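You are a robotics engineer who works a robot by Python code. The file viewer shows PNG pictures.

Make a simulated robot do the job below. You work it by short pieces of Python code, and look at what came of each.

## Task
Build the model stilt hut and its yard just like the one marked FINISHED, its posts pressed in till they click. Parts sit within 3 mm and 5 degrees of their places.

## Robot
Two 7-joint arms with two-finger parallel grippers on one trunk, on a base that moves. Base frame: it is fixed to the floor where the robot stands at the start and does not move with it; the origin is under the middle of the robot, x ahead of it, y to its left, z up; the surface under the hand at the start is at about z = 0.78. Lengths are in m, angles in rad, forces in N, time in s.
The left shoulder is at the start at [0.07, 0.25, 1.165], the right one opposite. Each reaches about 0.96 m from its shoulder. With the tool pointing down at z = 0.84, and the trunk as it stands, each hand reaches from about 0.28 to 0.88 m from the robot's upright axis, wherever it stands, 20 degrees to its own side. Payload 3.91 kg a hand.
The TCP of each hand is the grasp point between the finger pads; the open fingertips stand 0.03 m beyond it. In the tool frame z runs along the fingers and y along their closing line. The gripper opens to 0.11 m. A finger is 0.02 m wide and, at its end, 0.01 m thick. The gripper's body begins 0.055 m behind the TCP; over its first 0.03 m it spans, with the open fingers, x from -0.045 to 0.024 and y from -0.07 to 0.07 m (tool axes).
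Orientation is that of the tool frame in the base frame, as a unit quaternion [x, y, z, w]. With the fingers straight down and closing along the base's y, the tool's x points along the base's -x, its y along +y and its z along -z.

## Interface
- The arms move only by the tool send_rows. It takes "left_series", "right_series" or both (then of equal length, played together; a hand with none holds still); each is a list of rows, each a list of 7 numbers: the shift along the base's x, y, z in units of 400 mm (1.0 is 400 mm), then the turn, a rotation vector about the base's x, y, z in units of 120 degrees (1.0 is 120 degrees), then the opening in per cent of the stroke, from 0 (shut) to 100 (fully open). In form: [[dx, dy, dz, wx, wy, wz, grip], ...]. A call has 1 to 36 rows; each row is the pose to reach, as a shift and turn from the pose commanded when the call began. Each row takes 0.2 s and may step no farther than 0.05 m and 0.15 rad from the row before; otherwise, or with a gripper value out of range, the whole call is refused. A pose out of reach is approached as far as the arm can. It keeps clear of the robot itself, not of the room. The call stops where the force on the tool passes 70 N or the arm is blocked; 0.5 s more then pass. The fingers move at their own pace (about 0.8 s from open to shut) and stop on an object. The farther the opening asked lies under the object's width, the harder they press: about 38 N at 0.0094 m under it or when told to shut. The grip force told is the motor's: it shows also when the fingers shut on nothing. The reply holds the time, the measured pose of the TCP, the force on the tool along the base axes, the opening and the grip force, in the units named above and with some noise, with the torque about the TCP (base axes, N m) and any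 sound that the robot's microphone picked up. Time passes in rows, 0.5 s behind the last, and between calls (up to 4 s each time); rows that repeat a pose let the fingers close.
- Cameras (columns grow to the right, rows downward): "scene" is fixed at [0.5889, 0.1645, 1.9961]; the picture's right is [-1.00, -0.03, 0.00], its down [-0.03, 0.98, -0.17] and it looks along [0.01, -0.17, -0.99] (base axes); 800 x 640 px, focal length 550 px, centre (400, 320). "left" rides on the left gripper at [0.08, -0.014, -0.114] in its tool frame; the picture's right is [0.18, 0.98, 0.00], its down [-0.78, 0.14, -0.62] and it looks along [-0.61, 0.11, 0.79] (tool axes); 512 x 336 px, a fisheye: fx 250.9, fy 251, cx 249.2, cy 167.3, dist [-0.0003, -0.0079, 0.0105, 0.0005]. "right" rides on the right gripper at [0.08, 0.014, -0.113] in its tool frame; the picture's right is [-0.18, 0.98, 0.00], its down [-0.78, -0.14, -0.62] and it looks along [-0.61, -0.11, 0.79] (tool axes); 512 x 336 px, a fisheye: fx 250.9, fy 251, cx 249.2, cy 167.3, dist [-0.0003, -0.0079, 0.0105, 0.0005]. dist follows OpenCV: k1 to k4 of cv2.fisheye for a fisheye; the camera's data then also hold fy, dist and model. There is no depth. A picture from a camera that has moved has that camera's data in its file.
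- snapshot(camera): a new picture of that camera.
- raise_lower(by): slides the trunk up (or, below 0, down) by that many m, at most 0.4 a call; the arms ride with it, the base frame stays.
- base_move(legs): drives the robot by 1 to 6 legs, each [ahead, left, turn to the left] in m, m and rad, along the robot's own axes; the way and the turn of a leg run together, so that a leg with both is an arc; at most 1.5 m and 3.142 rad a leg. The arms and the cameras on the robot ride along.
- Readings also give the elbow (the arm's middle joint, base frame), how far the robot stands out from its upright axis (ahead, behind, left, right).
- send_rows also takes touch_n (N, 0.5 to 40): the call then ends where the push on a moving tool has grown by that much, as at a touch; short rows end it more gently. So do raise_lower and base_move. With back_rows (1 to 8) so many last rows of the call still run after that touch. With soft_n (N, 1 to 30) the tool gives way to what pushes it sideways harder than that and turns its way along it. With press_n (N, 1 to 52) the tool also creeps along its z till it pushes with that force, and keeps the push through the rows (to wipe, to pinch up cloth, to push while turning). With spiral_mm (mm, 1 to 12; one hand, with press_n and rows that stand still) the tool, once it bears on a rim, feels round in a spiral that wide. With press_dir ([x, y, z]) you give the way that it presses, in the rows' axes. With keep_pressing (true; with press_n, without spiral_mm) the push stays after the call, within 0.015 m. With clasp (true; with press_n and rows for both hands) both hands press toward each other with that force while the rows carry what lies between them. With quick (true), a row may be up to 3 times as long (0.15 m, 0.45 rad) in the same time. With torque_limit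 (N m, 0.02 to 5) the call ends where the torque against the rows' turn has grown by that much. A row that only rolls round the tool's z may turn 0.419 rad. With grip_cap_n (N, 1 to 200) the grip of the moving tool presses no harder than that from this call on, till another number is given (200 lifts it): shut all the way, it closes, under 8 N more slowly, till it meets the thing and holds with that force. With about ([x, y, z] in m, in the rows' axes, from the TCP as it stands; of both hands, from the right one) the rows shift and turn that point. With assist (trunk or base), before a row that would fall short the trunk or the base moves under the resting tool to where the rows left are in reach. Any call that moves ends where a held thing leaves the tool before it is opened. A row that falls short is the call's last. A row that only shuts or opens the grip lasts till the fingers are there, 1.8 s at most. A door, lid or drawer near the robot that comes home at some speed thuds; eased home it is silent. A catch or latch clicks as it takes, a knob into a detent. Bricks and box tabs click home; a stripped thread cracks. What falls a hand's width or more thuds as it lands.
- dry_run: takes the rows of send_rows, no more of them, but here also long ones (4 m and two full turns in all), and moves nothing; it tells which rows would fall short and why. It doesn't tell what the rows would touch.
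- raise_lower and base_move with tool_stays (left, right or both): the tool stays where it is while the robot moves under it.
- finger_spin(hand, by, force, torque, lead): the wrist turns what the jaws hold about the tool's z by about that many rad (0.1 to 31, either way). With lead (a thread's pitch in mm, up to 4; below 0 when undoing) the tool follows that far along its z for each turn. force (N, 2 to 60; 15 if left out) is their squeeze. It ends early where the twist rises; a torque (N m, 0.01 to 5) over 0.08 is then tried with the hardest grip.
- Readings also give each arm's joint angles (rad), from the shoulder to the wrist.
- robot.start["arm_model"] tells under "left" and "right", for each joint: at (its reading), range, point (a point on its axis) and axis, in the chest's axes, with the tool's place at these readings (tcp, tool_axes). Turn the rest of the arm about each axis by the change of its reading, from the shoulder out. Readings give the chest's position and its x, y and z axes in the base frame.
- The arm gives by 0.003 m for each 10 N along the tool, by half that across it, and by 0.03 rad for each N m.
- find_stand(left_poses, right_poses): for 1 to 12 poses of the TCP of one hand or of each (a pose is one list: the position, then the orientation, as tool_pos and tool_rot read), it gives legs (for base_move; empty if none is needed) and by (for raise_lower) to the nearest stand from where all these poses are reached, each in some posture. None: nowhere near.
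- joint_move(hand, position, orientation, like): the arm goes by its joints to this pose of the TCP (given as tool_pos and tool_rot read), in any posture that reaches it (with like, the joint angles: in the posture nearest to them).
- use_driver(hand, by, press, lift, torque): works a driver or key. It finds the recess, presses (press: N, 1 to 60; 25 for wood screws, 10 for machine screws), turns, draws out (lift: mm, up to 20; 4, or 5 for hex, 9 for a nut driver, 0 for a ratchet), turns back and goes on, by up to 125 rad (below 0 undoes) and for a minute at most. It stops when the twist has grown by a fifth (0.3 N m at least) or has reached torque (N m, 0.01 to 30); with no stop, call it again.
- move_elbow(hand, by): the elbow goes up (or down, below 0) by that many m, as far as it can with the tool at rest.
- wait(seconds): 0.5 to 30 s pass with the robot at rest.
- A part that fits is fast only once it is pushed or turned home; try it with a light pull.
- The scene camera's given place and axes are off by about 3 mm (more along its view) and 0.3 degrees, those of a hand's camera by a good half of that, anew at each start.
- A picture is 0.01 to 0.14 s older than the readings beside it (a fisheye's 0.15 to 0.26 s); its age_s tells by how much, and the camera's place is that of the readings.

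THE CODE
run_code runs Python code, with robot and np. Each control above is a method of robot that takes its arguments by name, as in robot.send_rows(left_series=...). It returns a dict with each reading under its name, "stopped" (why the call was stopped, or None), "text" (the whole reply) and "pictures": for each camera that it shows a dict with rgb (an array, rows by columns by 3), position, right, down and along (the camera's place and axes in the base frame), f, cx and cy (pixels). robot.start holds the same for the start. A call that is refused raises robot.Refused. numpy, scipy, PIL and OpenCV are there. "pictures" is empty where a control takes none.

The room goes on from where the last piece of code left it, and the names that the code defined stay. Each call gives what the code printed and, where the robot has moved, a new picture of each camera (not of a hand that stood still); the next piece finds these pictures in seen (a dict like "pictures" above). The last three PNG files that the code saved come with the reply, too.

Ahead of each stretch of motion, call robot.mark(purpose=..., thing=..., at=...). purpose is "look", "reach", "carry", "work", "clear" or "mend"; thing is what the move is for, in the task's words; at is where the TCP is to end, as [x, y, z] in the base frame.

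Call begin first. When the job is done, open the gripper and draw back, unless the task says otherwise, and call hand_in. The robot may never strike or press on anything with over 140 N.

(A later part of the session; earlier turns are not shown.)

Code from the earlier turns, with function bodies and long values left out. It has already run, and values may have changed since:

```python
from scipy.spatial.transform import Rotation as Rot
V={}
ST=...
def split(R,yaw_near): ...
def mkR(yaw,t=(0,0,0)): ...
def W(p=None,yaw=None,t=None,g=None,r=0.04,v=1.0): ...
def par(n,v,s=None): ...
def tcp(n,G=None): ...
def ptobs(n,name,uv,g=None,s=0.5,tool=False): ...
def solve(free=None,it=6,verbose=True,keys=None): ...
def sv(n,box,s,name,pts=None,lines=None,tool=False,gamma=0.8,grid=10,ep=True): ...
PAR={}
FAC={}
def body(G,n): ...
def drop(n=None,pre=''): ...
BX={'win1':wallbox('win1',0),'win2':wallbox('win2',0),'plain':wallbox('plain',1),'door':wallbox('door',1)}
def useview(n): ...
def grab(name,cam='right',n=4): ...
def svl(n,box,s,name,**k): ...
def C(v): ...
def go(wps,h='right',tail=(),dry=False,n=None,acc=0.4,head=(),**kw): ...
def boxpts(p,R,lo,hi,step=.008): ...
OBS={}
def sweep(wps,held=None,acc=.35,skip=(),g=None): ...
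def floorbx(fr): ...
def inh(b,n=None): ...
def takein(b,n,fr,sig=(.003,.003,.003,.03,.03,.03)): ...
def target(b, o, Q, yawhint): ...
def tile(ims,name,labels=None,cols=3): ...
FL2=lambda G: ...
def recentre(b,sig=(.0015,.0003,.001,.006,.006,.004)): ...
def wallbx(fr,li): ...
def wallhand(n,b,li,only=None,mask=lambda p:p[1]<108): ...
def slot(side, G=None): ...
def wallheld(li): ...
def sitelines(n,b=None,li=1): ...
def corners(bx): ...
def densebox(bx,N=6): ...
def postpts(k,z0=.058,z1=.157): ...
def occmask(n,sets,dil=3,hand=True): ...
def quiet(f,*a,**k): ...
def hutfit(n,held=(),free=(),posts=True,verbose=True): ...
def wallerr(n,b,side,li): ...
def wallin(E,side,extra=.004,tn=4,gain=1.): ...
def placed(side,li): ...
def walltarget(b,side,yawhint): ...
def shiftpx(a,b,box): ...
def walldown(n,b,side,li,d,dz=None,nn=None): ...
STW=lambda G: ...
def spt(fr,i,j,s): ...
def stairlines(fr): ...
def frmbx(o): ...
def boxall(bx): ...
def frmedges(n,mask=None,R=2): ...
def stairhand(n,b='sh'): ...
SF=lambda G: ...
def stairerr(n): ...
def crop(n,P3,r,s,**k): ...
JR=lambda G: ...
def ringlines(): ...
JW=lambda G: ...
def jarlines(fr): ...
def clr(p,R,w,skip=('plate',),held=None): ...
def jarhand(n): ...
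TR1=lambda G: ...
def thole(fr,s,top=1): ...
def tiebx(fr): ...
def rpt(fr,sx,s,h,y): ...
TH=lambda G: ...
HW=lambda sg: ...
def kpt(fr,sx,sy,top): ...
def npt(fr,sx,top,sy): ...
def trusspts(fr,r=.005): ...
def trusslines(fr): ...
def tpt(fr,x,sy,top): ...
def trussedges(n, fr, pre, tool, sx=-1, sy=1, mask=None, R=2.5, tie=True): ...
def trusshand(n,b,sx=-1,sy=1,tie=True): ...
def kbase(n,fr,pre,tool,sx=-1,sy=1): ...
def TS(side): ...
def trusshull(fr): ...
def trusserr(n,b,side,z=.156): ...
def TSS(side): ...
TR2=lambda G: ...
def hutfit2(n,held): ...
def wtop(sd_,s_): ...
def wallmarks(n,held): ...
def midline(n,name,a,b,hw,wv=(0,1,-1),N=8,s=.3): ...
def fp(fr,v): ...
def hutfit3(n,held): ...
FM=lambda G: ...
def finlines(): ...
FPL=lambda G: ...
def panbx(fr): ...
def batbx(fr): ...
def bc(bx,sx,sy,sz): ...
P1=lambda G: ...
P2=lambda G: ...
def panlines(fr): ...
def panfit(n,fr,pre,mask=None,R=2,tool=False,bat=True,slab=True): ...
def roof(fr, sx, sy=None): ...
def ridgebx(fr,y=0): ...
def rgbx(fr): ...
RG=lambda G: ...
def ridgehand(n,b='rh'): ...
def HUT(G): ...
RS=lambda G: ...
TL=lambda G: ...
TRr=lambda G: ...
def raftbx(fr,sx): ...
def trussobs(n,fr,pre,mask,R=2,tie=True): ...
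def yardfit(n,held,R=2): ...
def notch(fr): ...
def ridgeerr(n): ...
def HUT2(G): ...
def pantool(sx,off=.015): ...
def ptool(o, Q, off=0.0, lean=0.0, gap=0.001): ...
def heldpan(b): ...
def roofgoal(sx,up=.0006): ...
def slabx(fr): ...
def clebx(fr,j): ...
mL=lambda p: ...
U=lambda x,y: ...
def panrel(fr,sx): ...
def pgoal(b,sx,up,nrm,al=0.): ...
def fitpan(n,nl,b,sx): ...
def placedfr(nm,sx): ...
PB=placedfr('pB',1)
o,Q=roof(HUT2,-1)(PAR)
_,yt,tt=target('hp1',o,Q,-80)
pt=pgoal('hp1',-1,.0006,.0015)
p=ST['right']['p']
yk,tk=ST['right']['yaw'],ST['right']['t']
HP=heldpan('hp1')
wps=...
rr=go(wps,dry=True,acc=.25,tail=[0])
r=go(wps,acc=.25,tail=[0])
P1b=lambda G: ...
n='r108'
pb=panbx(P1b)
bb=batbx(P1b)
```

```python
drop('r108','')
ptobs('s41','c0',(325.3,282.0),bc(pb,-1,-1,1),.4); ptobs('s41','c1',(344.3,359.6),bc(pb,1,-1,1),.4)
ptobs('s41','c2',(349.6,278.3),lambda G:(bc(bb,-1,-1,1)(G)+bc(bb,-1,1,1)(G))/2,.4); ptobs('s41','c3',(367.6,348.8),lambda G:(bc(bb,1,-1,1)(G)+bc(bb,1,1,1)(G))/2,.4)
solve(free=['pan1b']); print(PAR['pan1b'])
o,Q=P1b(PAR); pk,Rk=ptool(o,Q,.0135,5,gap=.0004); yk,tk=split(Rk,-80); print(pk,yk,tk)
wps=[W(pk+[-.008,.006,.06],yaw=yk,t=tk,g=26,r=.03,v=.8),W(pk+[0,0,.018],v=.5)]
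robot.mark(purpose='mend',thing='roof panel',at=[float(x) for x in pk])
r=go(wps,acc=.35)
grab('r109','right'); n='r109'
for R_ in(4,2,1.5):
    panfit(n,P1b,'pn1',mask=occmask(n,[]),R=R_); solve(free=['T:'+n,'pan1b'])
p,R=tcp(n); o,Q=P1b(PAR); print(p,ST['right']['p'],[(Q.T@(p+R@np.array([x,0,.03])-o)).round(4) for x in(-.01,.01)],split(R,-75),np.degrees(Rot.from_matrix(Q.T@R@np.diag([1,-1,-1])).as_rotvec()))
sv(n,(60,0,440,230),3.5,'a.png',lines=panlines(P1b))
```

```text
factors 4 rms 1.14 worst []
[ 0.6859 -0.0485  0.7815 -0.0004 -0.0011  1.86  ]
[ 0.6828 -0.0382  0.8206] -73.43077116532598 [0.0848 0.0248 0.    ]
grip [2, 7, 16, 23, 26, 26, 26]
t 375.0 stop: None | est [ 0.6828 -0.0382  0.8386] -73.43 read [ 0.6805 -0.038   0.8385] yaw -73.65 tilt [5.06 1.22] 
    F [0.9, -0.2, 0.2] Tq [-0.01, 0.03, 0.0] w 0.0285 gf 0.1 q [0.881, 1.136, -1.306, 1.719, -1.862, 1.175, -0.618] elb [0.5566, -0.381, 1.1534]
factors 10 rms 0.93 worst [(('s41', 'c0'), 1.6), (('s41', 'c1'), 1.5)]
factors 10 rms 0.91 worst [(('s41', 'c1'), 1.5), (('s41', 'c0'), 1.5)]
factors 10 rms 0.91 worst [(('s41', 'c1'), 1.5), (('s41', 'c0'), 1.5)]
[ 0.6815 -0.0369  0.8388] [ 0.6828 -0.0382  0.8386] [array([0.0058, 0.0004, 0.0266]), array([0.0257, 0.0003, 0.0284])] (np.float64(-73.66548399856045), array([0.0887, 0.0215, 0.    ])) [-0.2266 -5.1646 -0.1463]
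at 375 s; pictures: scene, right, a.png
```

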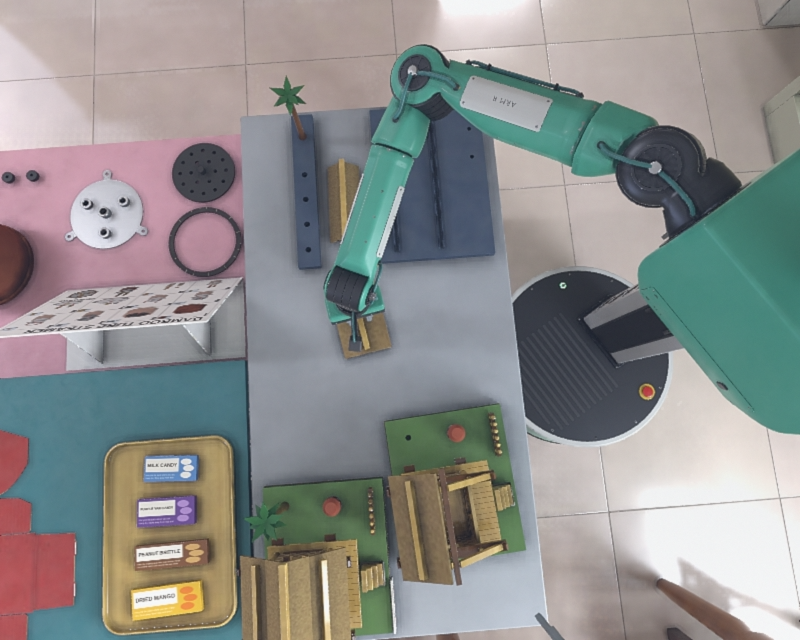

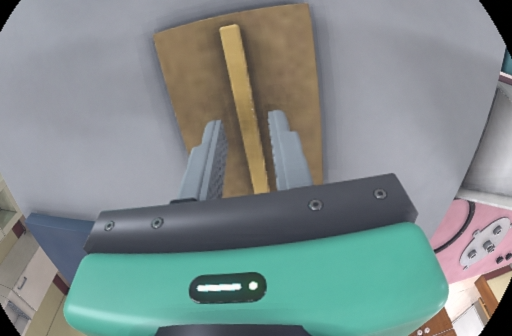

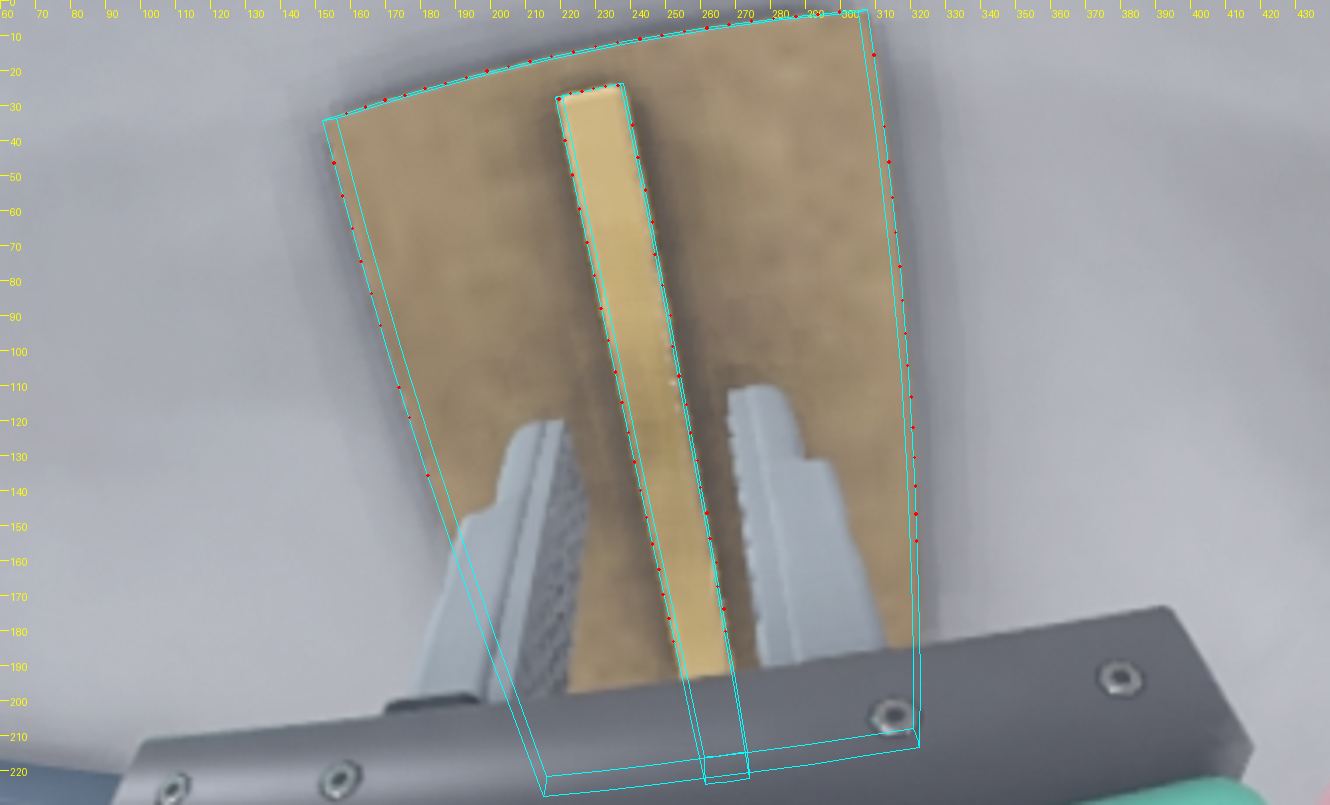

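```python
p=ST['right']['p']
r=go([W(p+[0.0,-.0005,-.0191],g=22,v=.25)],tail=[22,0,0],acc=.25)
grab('r110','right')
n='r110'
takein('hp1b',n,P1b,sig=(.002,.002,.002,.006,.008,.02))
for R_ in(3,1.5):
    panfit(n,inh('hp1b'),'hp',mask=occmask(n,[]),R=R_,tool=True); solve(free=['hp1b'])
print(PAR['hp1b'],PAR['hp2']); x,Rl=inh('hp1b')(PAR); print([(Rl.T@(np.array([x_,0,.03])-x)).round(4) for x_ in(-.01,.01)])
sv(n,(100,0,380,230),4.5,'a.png',lines=panlines(inh('hp1b',n)))
```

```text
grip [25, 23, 22, 22, 0, 0]
t 376.6 stop: None | est [ 0.6809 -0.0354  0.8212] -73.56 read [ 0.6809 -0.0354  0.8212] yaw -73.56 tilt [5.07 1.22] 
    F [-1.6, -1.4, 8.1] Tq [-0.08, 0.04, -0.07] w 0.0111 gf 38.1 q [0.862, 1.117, -1.312, 1.688, -1.874, 1.15, -0.627] elb [0.5567, -0.3793, 1.144]
hp1b [-0.0169  0.0012  0.0383  0.0027 -0.0901 -0.0019] [[1.0, -0.0, 0.0], [-0.0, -1.0, 0.0], [0.0, -0.0, -1.0]]
factors 6 rms 0.61 worst []
factors 6 rms 0.64 worst []
[-0.0162 -0.0001  0.038   0.0011 -0.0873 -0.0019] [-0.0154 -0.      0.0375 -0.0068 -0.1223 -0.0007]
[array([ 0.0055, -0.0001,  0.0085]), array([ 0.0254, -0.0002,  0.0103])]
at 377 s; pictures: scene, right, a.png
```

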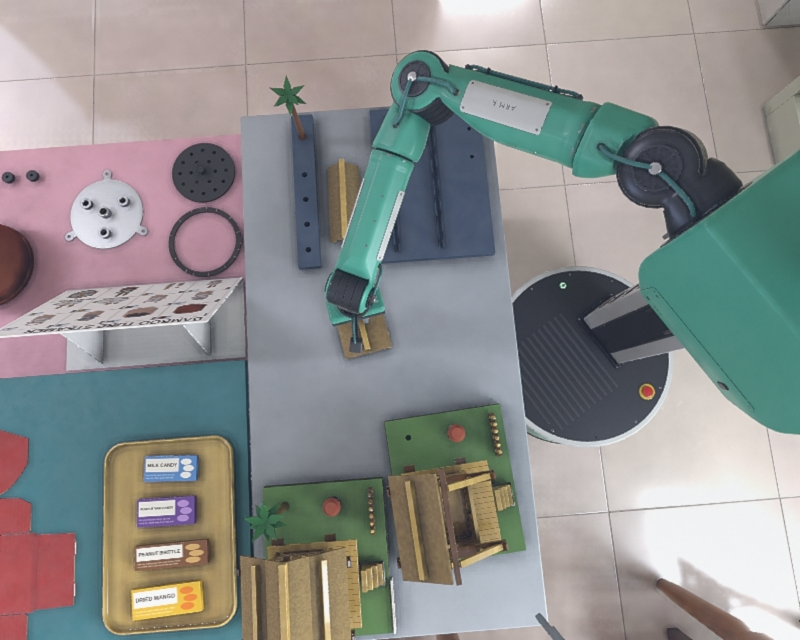

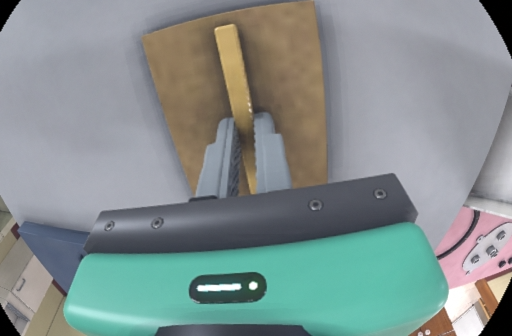

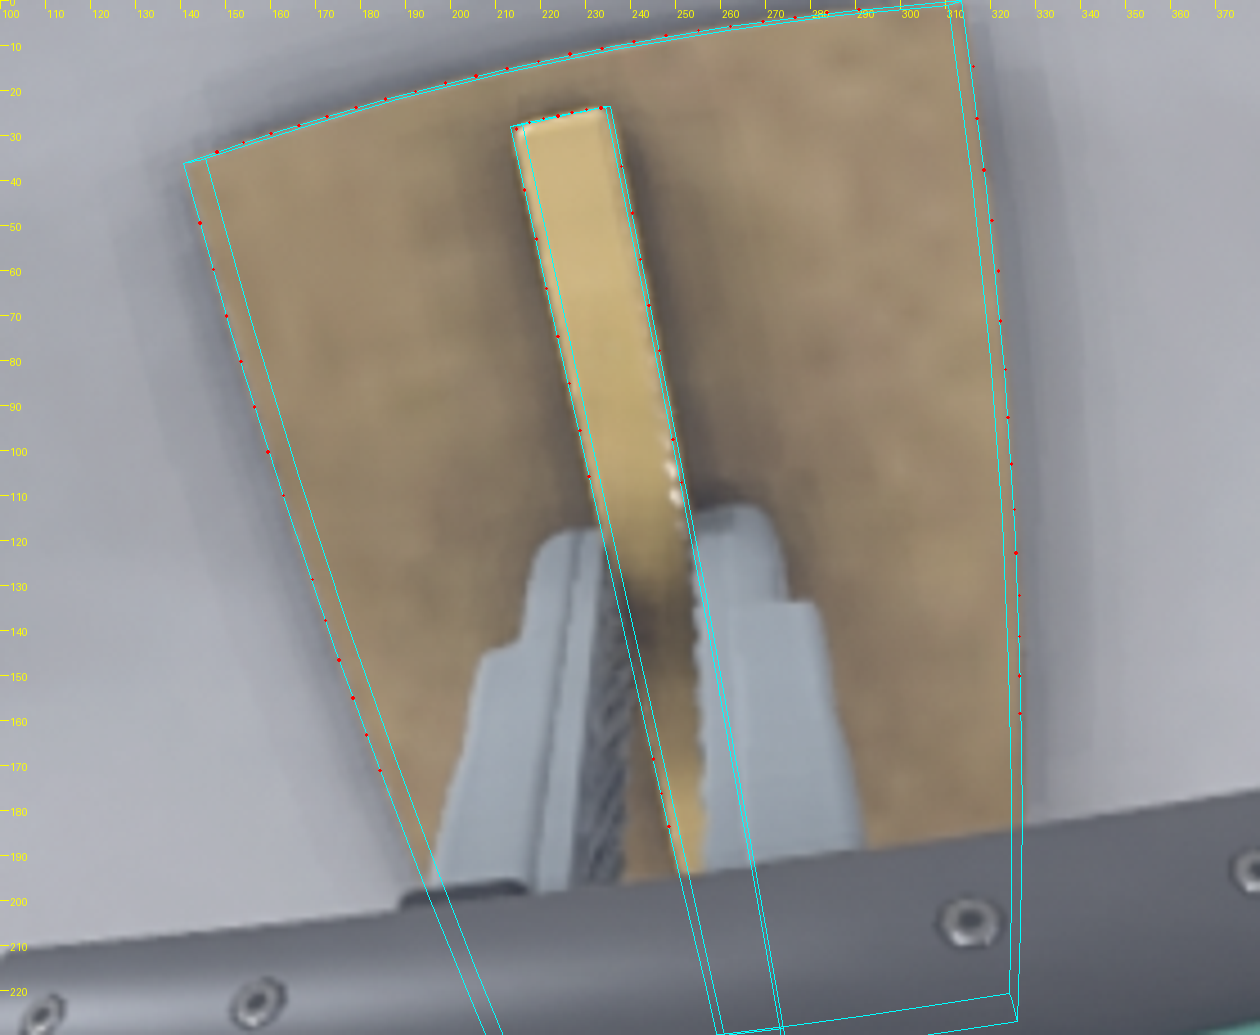

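```python
o,Q=roof(HUT2,-1)(PAR); _,yt,tt=target('hp1b',o,Q,-80); pt=pgoal('hp1b',-1,.0006,.0015); print(pt,yt,tt)
p=ST['right']['p']; yk,tk=ST['right']['yaw'],ST['right']['t']; HP=heldpan('hp1b')
wps=[W(p+[0,0,.06],r=.03,v=.35),W([.475,.11,1.075],yaw=(yk+yt)/2,t=tk*.3+tt*.7,r=.08,v=.7),W(pt+[-.004,-.045,.054],yaw=yt,t=tt,r=.03,v=.6),W(pt+[0,0,.044],r=.015,v=.5),W(pt+[0,0,.022],v=.35)]
sweep(wps,HP,acc=.15); rr=go(wps,dry=True,acc=.15,tail=[0])
assert 'every row' in rr['text']
robot.mark(purpose='carry',thing='roof panel',at=[float(x) for x in pt])
r=go(wps,acc=.15,tail=[0])
grab('r111','right'); grab('l111','left',8)
sv('r111',(60,0,440,230),3.5,'a.png',lines=trusslines(TL)+trusslines(TRr)+panlines(inh('hp1b','r111')))
svl('l111',(130,40,330,200),6,'b.png')
```

```text
[0.4216 0.3503 1.0226] -77.837577821648 [ 0.2192 -0.6656  0.    ]
26 rows; nearest: [((0.014, 25), ('held', 'trussL')), ((0.015, 25), ('held', 'trussR')), ((0.022, 25), ('held', 'ridge')), ((0.026, 25), ('held', 'panB')), ((0.036, 25), ('held', 'postFL')), ((0.036, 25), ('held', 'postFR')), ((0.042, 25), ('hand', 'ridge')), ((0.042, 25), ('hand', 'trussL'))]
27 rows: every row is in reach
grip [0, 0, 0, 0, 0, 0, 0, 0, 0, 0, 0, 0, 0, 0, 0, 0, 0, 0, 0, 0, 0, 0, 0, 0, 0, 0, 0]
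t 383.1 stop: None | est [0.4216 0.3503 1.0446] -77.84 read [0.4211 0.3466 1.0438] yaw -77.74 tilt [ 12.31 -38.  ] 
    F [0.1, -0.8, -1.3] Tq [-0.01, 0.03, 0.04] w 0.0111 gf 37.6 q [1.576, 0.093, -1.78, 1.805, -2.229, 1.709, 0.609] elb [0.5499, 0.0369, 1.2679]
at 383 s; pictures: scene, right, a.png, b.png
```

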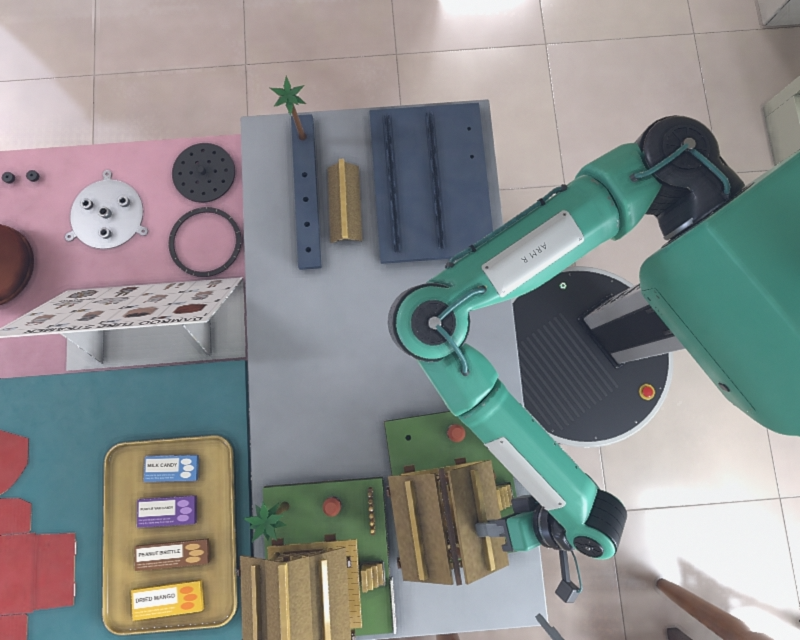

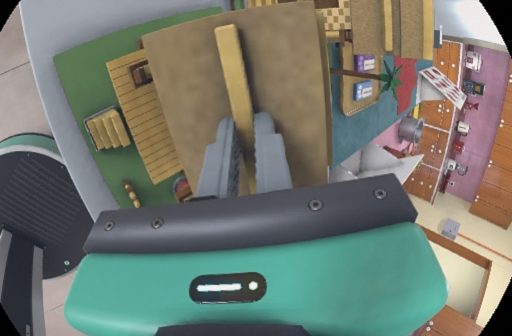

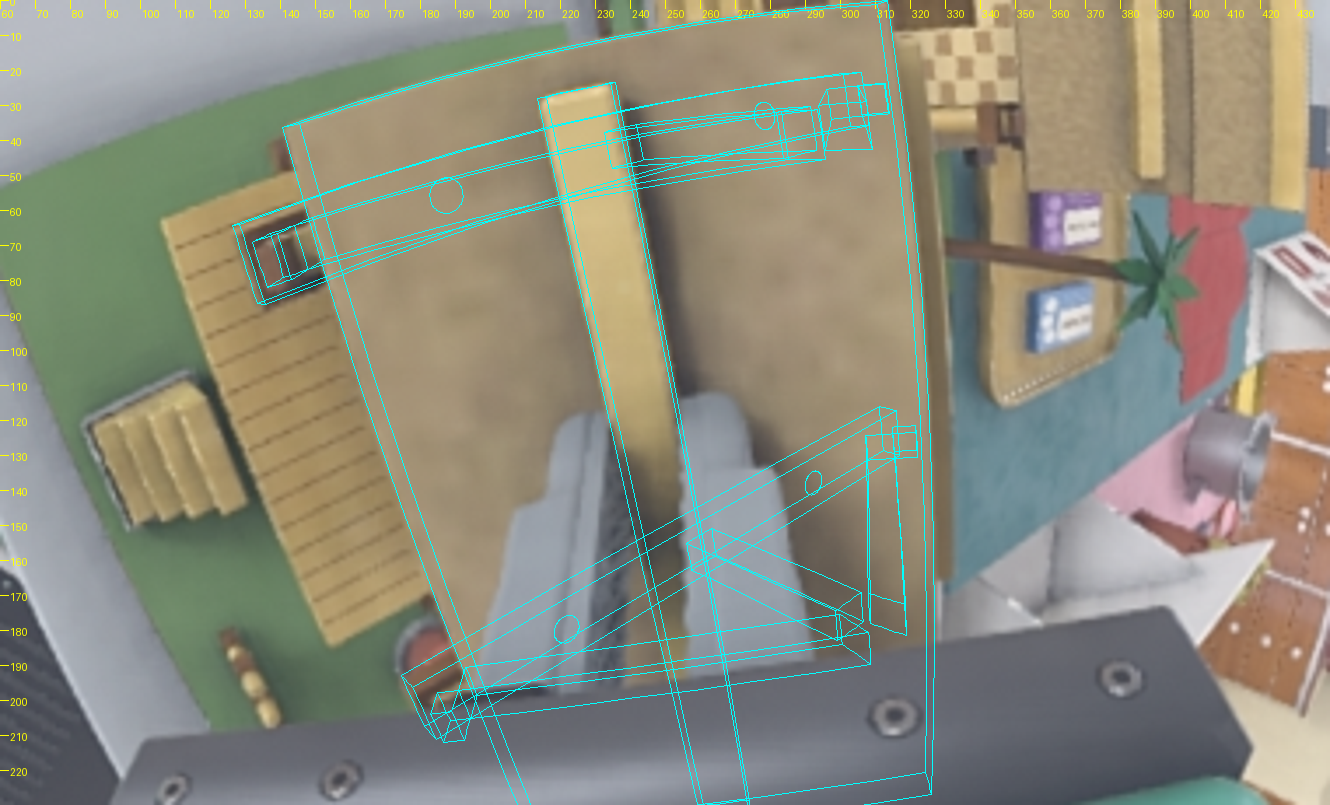

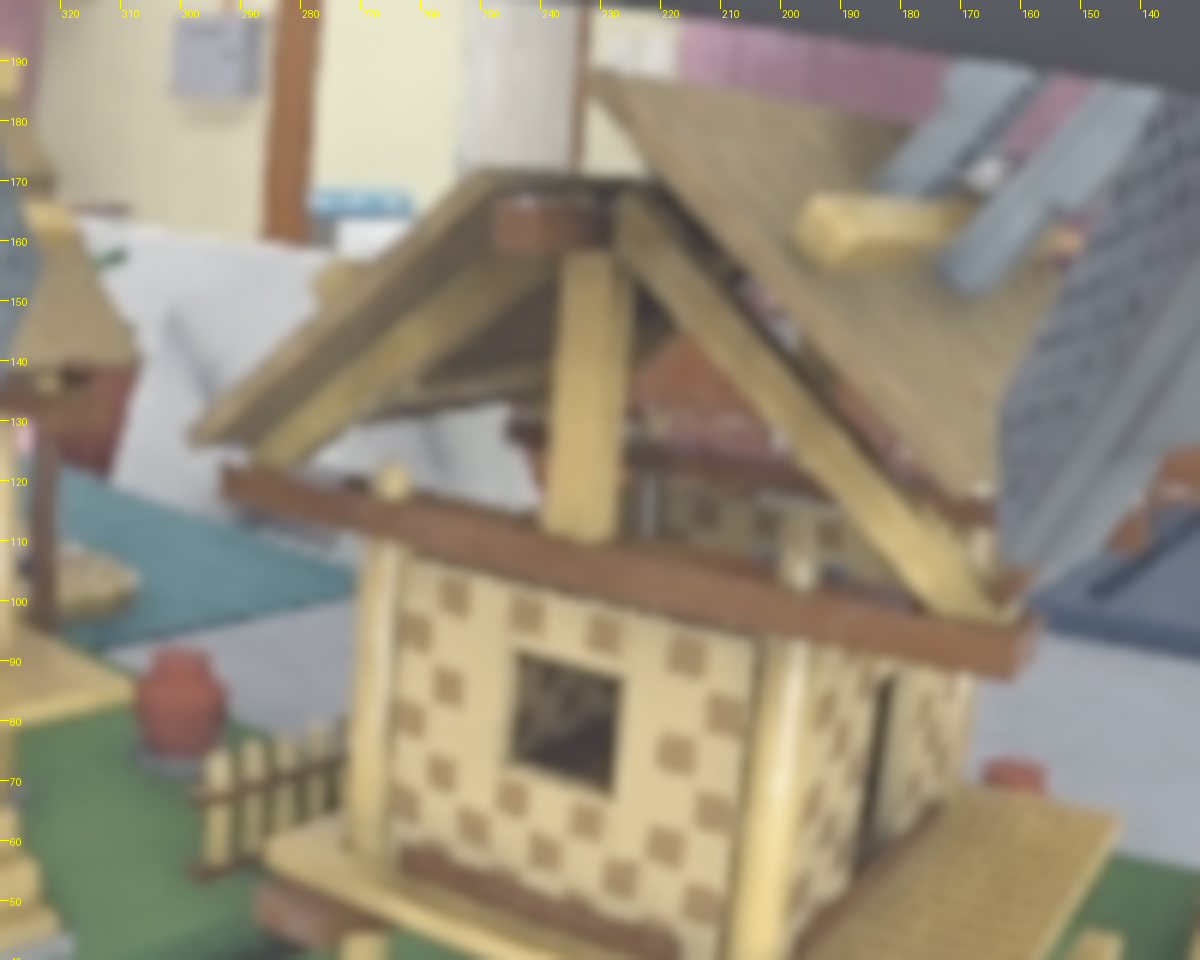

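```python
H11=fitpan('r111','l111','hp1b',-1); H11=fitpan('r111','l111','hp1b',-1)
print([f[1] for f in FAC if f[0]=='r111'])
sv('r111',(50,0,230,220),6,'a.png',lines=trusslines(TL)+trusslines(TRr)+boxall(floorbx(FL2))+boxall(BX['plate'])+boxall(slabx(H11)))
PAR['T:l111']=PAR['T:l111']+(PAR['T:l103']-np.r_[V['l103']['tp'],0,0,0])
svl('l111',(150,90,310,200),8,'b.png',lines=boxall(slabx(H11))+boxall(batbx(H11))+boxall(slabx(PB))+trusslines(TL))
```

```text
factors 8 rms 0.84 worst [(('r111', 'tlt:y+z-'), 1.6)]
factors 8 rms 0.77 worst [(('r111', 'tlt:y+z-'), 1.6)]
[0.4234 0.3486 1.0432]
slab underside centre rel. to place [along ridge, y, normal] mm [ -2.1 -14.9  16.4] rot deg [0.04 0.18 0.18]
factors 8 rms 0.78 worst [(('r111', 'tlt:y+z-'), 1.6)]
factors 8 rms 0.78 worst [(('r111', 'tlt:y+z-'), 1.6)]
[0.4234 0.3486 1.0431]
slab underside centre rel. to place [along ridge, y, normal] mm [ -2.1 -14.9  16.4] rot deg [0.04 0.18 0.18]
['hps:y-z+', 'hps:y+z+', 'hps:x+z+', 'hpb:y-z-', 'hpb:y+z+', 'hpb:x+z+', 'tlt:y-z+', 'tlt:y+z-', 'tlt:y+z+', 'fl2:y-z+', 'fl2:y+z+', 'fl2:x-z+', 'plate:y+z+', 'plate:x-z+']
at 383 s; pictures: a.png, b.png
```

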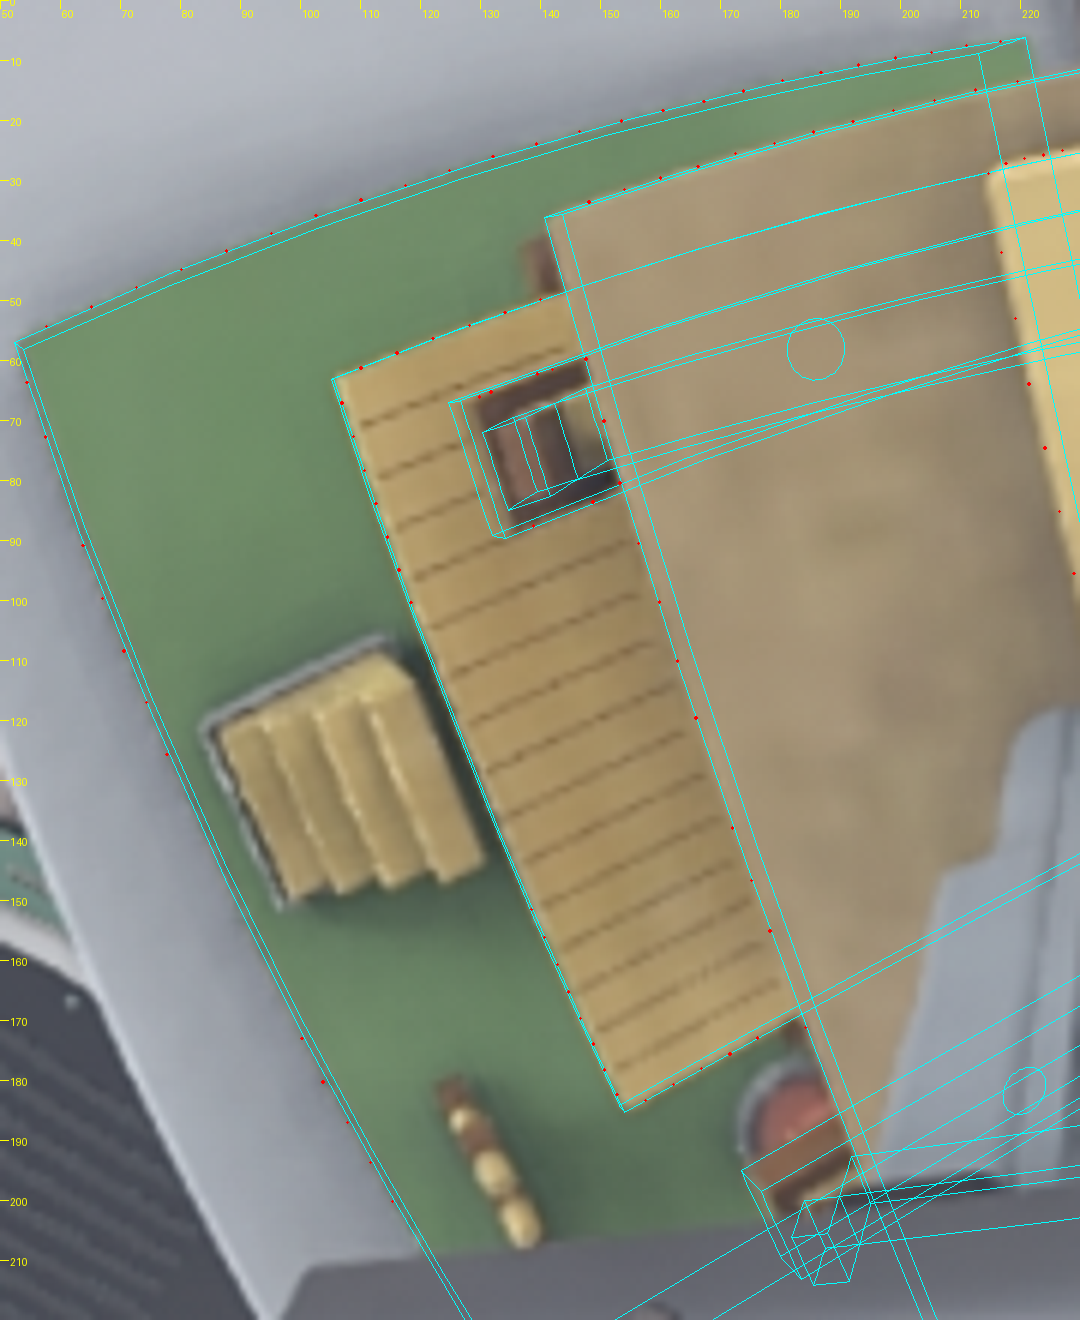

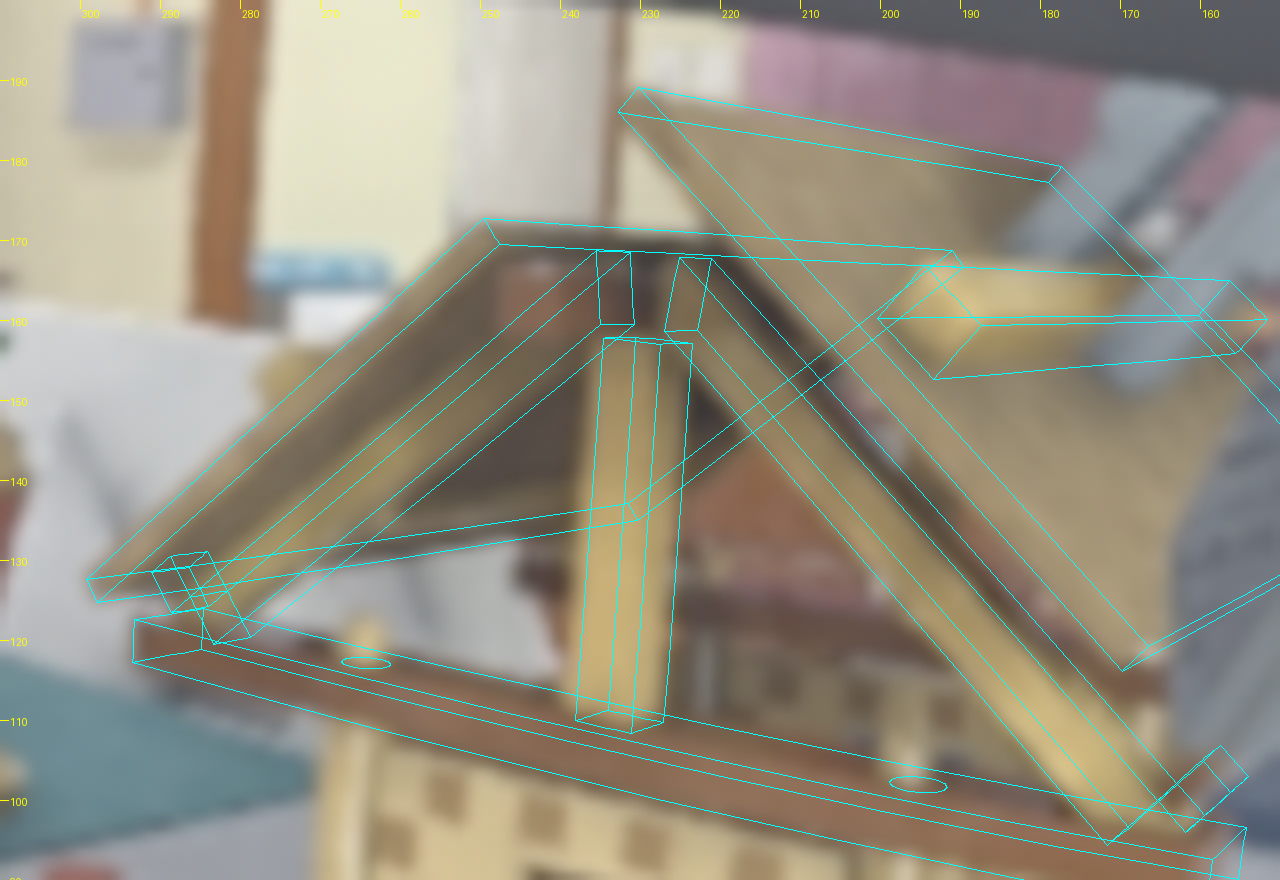

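```python
useview('r111')
wps=[W(pgoal('hp1b',-1,.0075,.0105),v=.08,r=.003),W(pgoal('hp1b',-1,.0010,.002),v=.05,r=.001),W(pgoal('hp1b',-1,.0003,-.002),v=.04)]
print([w['p'].round(4) for w in wps],ST['right']['p'])
robot.mark(purpose='carry',thing='roof panel',at=[float(x) for x in pgoal('hp1b',-1,.0006,.0015)])
r=go(wps,touch_n=3)
grab('r112','right'); grab('l112','left',8)
H12=fitpan('r112','l112','hp1b',-1)
PAR['T:l112']=PAR['T:l112']+(PAR['T:l103']-np.r_[V['l103']['tp'],0,0,0])
svl('l112',(150,85,310,185),8,'a.png')
tile([crop('r112',rpt(TL,-1,.118,.005,C(0.))(PAR),25,12),crop('r112',rpt(TL,-1,.118,.005,C(0.))(PAR),25,12,lines=trusslines(TL)+boxall(slabx(H12)))],'b.png',cols=2)
```

```text
[array([0.4212, 0.3502, 1.0339]), array([0.4216, 0.3503, 1.0233]), array([0.4236, 0.3507, 1.0197])] [0.4234 0.3486 1.0431]
grip [0, 0, 0, 0, 0, 0, 0, 0, 0, 0]
t 385.7 stop: stopped in row 10 (right hand): the force on the tool changed by as much as was asked; the commanded pose now lies on the row's line, as far along as the tool got | est [0.4202 0.349  1.0239] -77.55 read [0.4202 0.349  1.0239] yaw -77.55 tilt [ 12.57 -38.16] 
    F [1.1, 0.5, 0.1] Tq [0.1, -0.05, 0.02] w 0.0111 gf 38.1 q [1.548, 0.08, -1.808, 1.789, -2.262, 1.693, 0.627] elb [0.5487, 0.041, 1.2559]
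   > stopped in row 10 (right hand): the force on the tool changed by as much as was asked; the commanded pose now lies on the row's line, as far along as the tool got
factors 7 rms 1.69 worst [(('r112', 'trr1:y+z+'), 3.8), (('r112', 'tlr1:y+z+'), 2.0)]
factors 6 rms 1.08 worst [(('r112', 'trr1:y+z+'), 2.5)]
[0.4219 0.3489 1.0222]
slab underside centre rel. to place [along ridge, y, normal] mm [-1.5 -0.5  1.2] rot deg [-0.14  0.01  0.13]
at 386 s; pictures: scene, right, a.png, b.png
```

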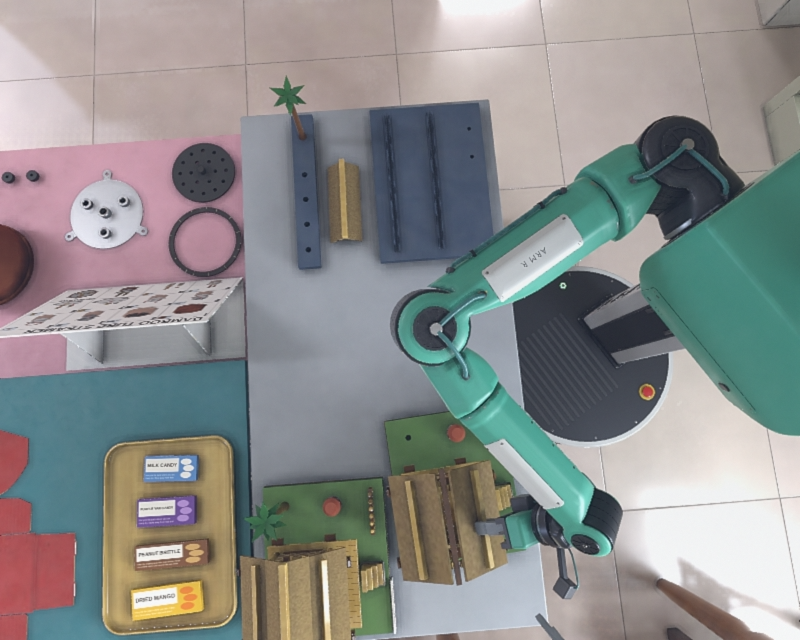

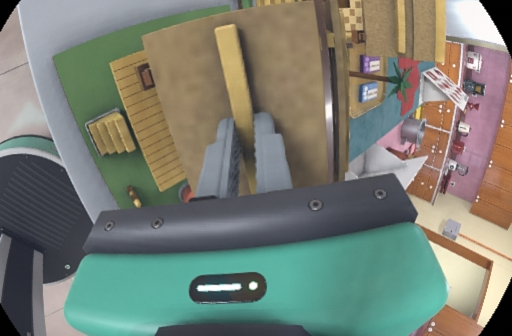

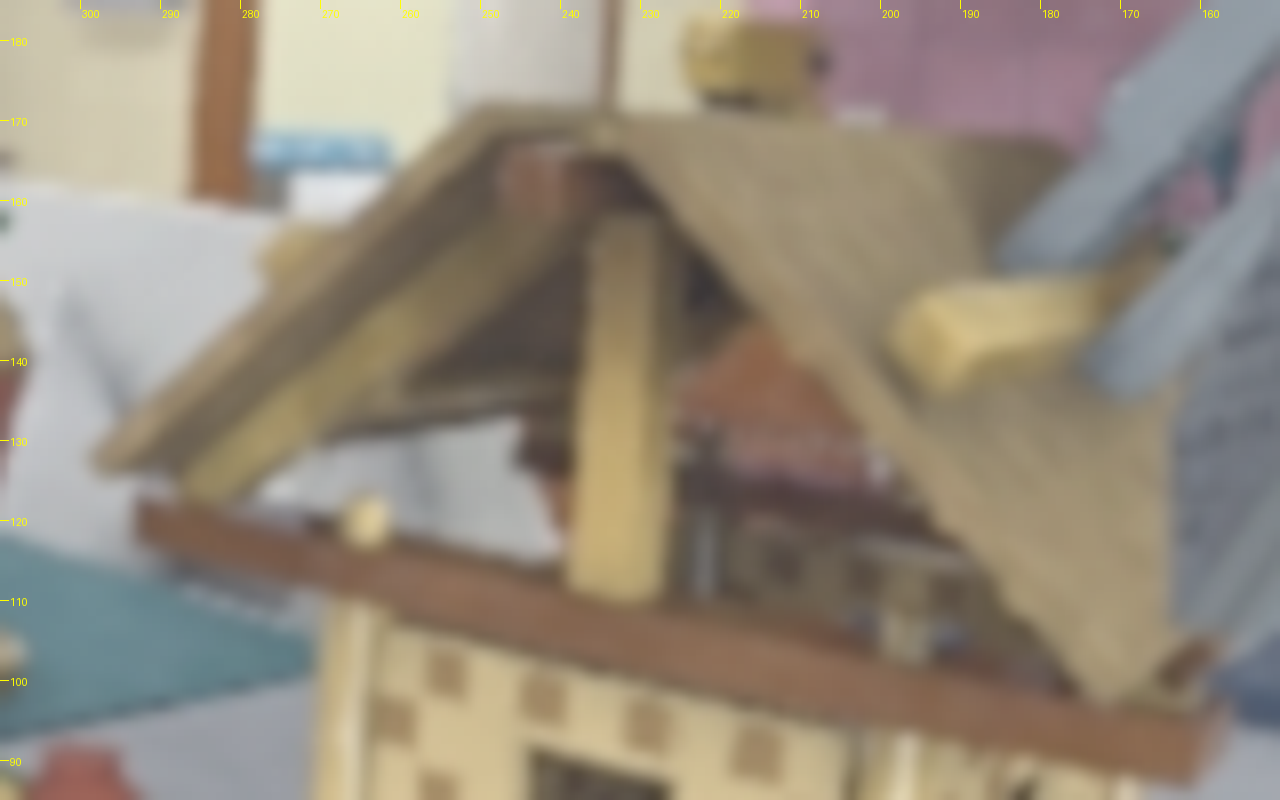

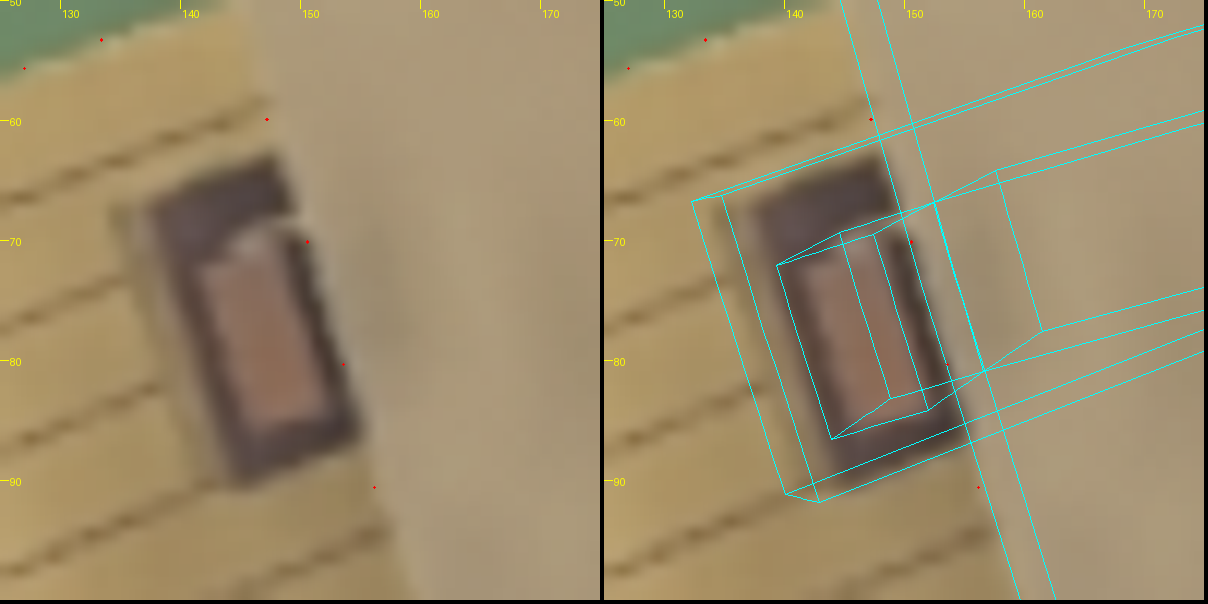

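```python
n='r112'
for k in [f for f in FAC if f[0]==n and f[1].startswith(('trr1','tlr1'))]: drop(n,k[1])
ptobs(n,'st0',(141.3,72.0),rpt(TL,-1,PAR['raf'][5]+PAR['stop'][1],PAR['stop'][0],HW(1)),.6)
ptobs(n,'st1',(145.5,86.3),rpt(TL,-1,PAR['raf'][5]+PAR['stop'][1],PAR['stop'][0],HW(-1)),.6)
ptobs(n,'t0',(133.8,67.2),bc(tiebx(TL),-1,1,-1),.8); ptobs(n,'t1',(136.6,66.6),bc(tiebx(TL),-1,1,1),.8); ptobs(n,'t2',(144.3,91.3),bc(tiebx(TL),-1,-1,1),.8)
solve(free=['T:'+n]); print(tcp(n)[0]); panrel(H12,-1)
sv(n,(295,0,365,70),14,'a.png')
sv(n,(295,0,365,70),14,'b.png',lines=boxall(slabx(H12))+boxall(slabx(PB))+boxall(batbx(PB)))
grab('s42','scene')
sv('s42',(380,450,530,600),7,'c.png',lines=boxall(slabx(H12))+boxall(slabx(PB)))
```

```text
factors 10 rms 0.79 worst []
[0.4212 0.349  1.0222]
slab underside centre rel. to place [along ridge, y, normal] mm [-1.2 -0.   1.6] rot deg [-0.26  0.03  0.21]
at 386 s; pictures: a.png, b.png, c.png
```

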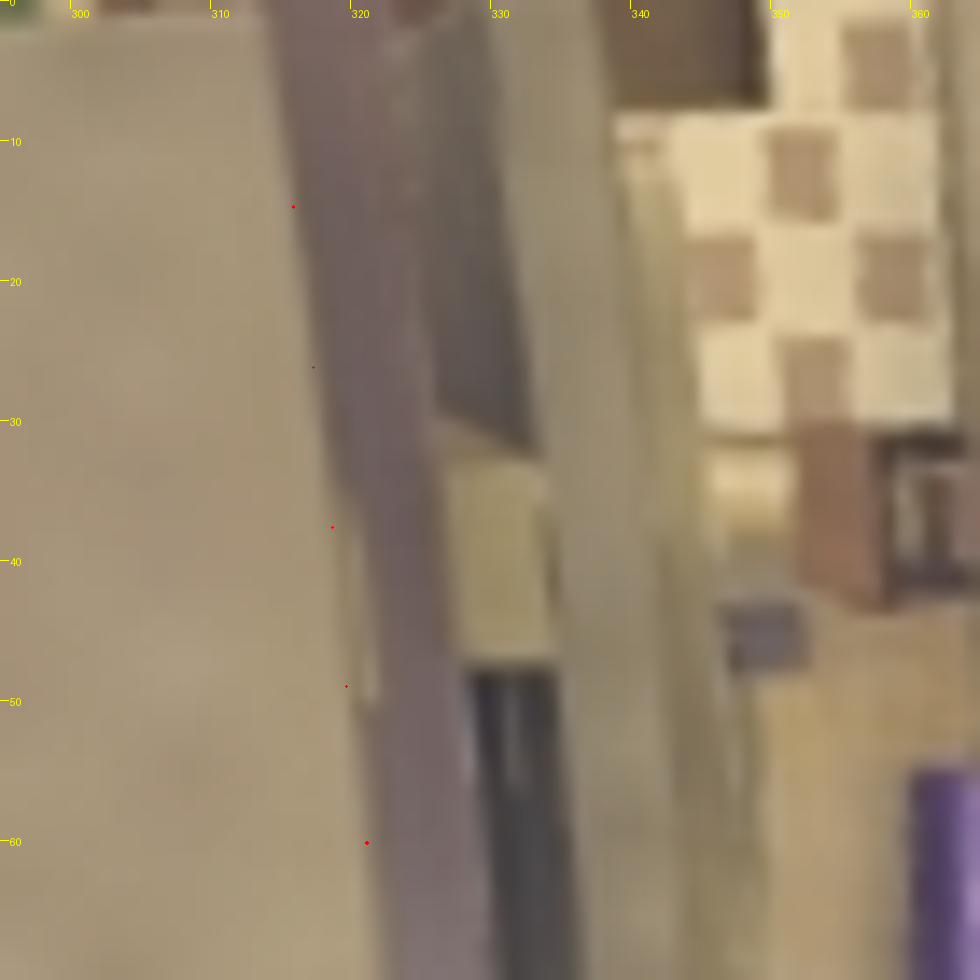

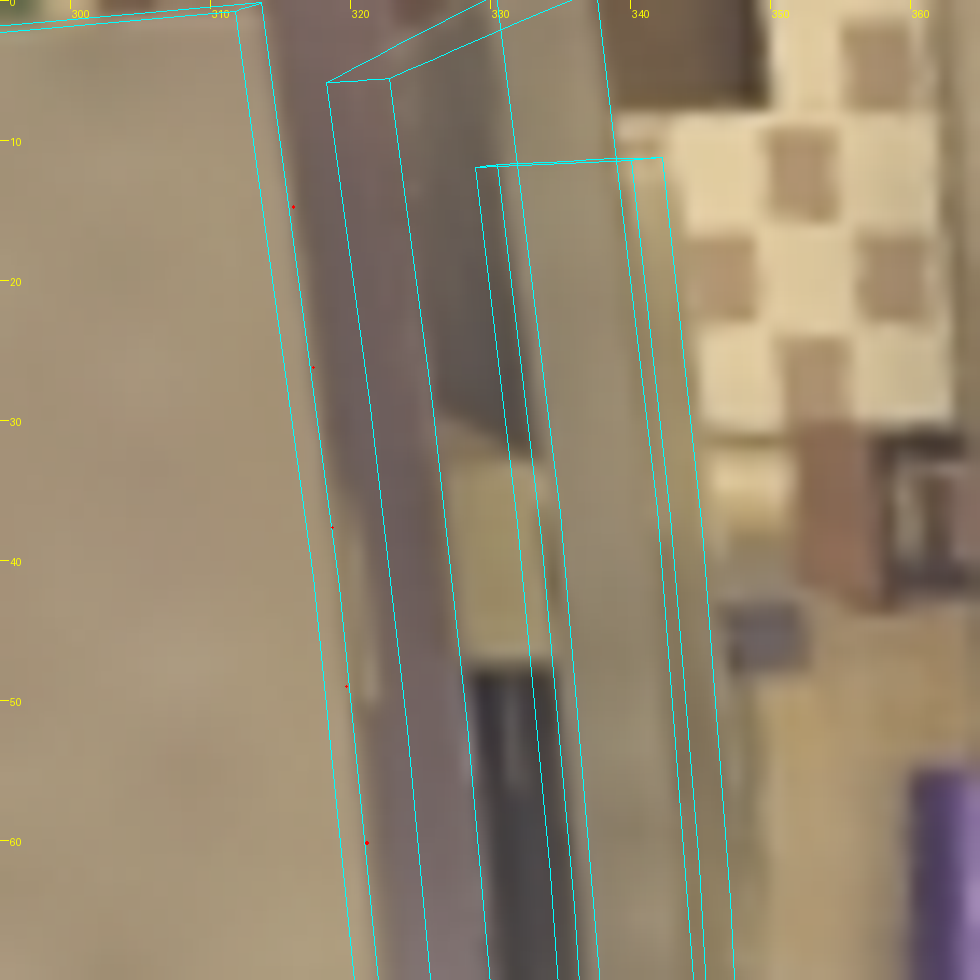

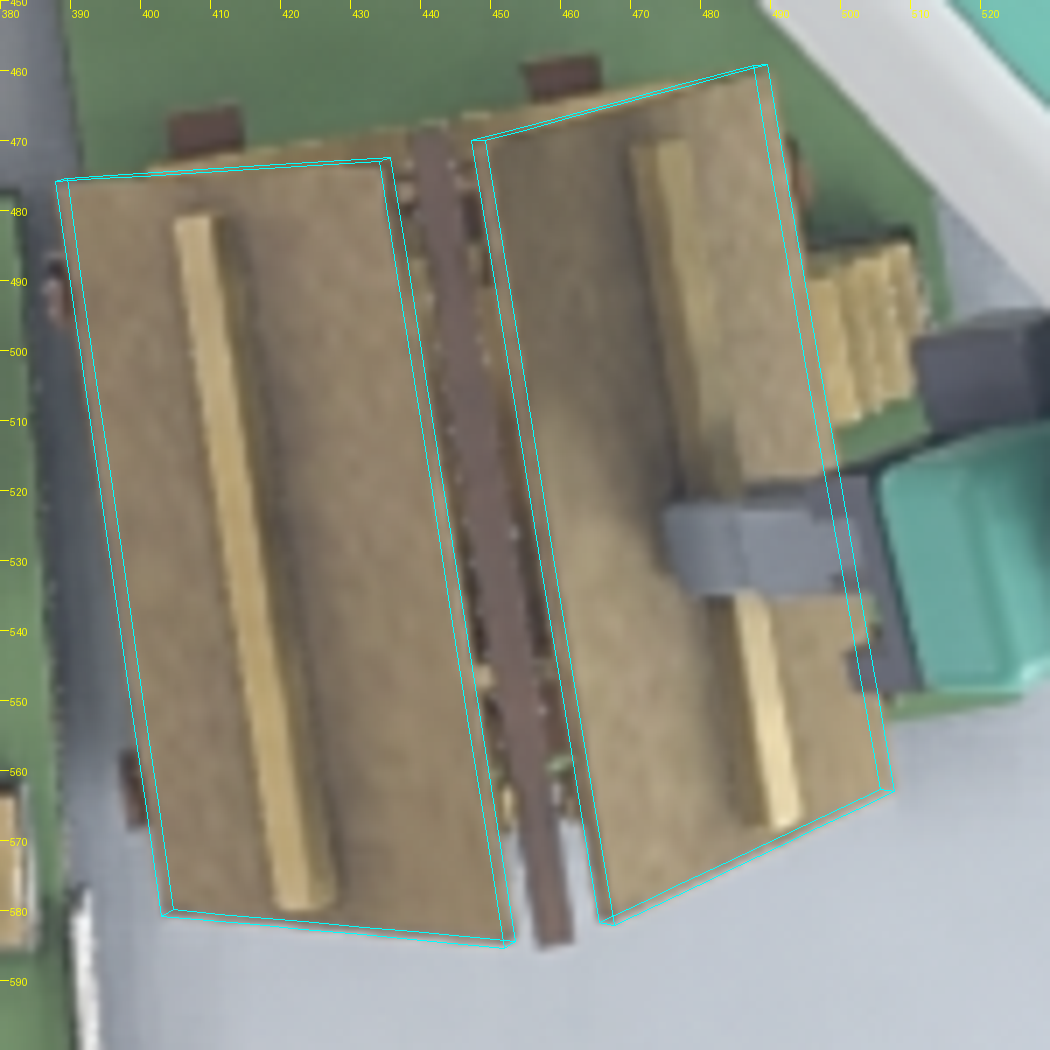

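```python
useview('r112')
p=ST['right']['p']; nz=roof(HUT2,-1)(PAR)[1][:,2]
OBS['panF']=np.vstack([boxpts(*slabx(H12)(PAR)),boxpts(*batbx(H12)(PAR))]); OBS['panB']=np.vstack([boxpts(*slabx(PB)(PAR)),boxpts(*batbx(PB)(PAR))])
wps=[W(p+nz*.022,g=26,v=.5,r=.008),W(p+nz*.026+[0,0,.018],v=.6)]
rr=go(wps,head=[26],dry=True); assert 'every row' in rr['text']
robot.mark(purpose='clear',thing='roof panel',at=[float(x) for x in wps[-1]['p']])
r=go(wps,head=[26],acc=.5)
grab('r113','right'); grab('l113','left',8); grab('s43','scene')
svl('l113',(150,85,310,185),8,'a.png')
sv('s43',(315,148,375,252),10,'b.png')
capc=np.array([.718,-.31,.80])
tile([crop(n_,capc,60,3.5) for n_ in('r52','r53','r57','r62','r68','r74','r23','r88','r109') if n_ in V],'c.png',labels=['r52','r53','r57','r62','r68','r74','r23','r88','r109'])
```

```text
5 rows: every row is in reach
grip [26, 26, 26, 26]
t 387.1 stop: None | est [0.4048 0.346  1.0601] -77.62 read [0.405  0.347  1.0595] yaw -77.47 tilt [ 12.42 -38.14] 
    F [-0.6, 0.4, 0.0] Tq [0.0, 0.0, 0.01] w 0.0281 gf 0.1 q [1.592, 0.066, -1.754, 1.824, -2.201, 1.754, 0.63] elb [0.5438, 0.0495, 1.2726]
at 387 s; pictures: scene, right, a.png, b.png, c.png
```

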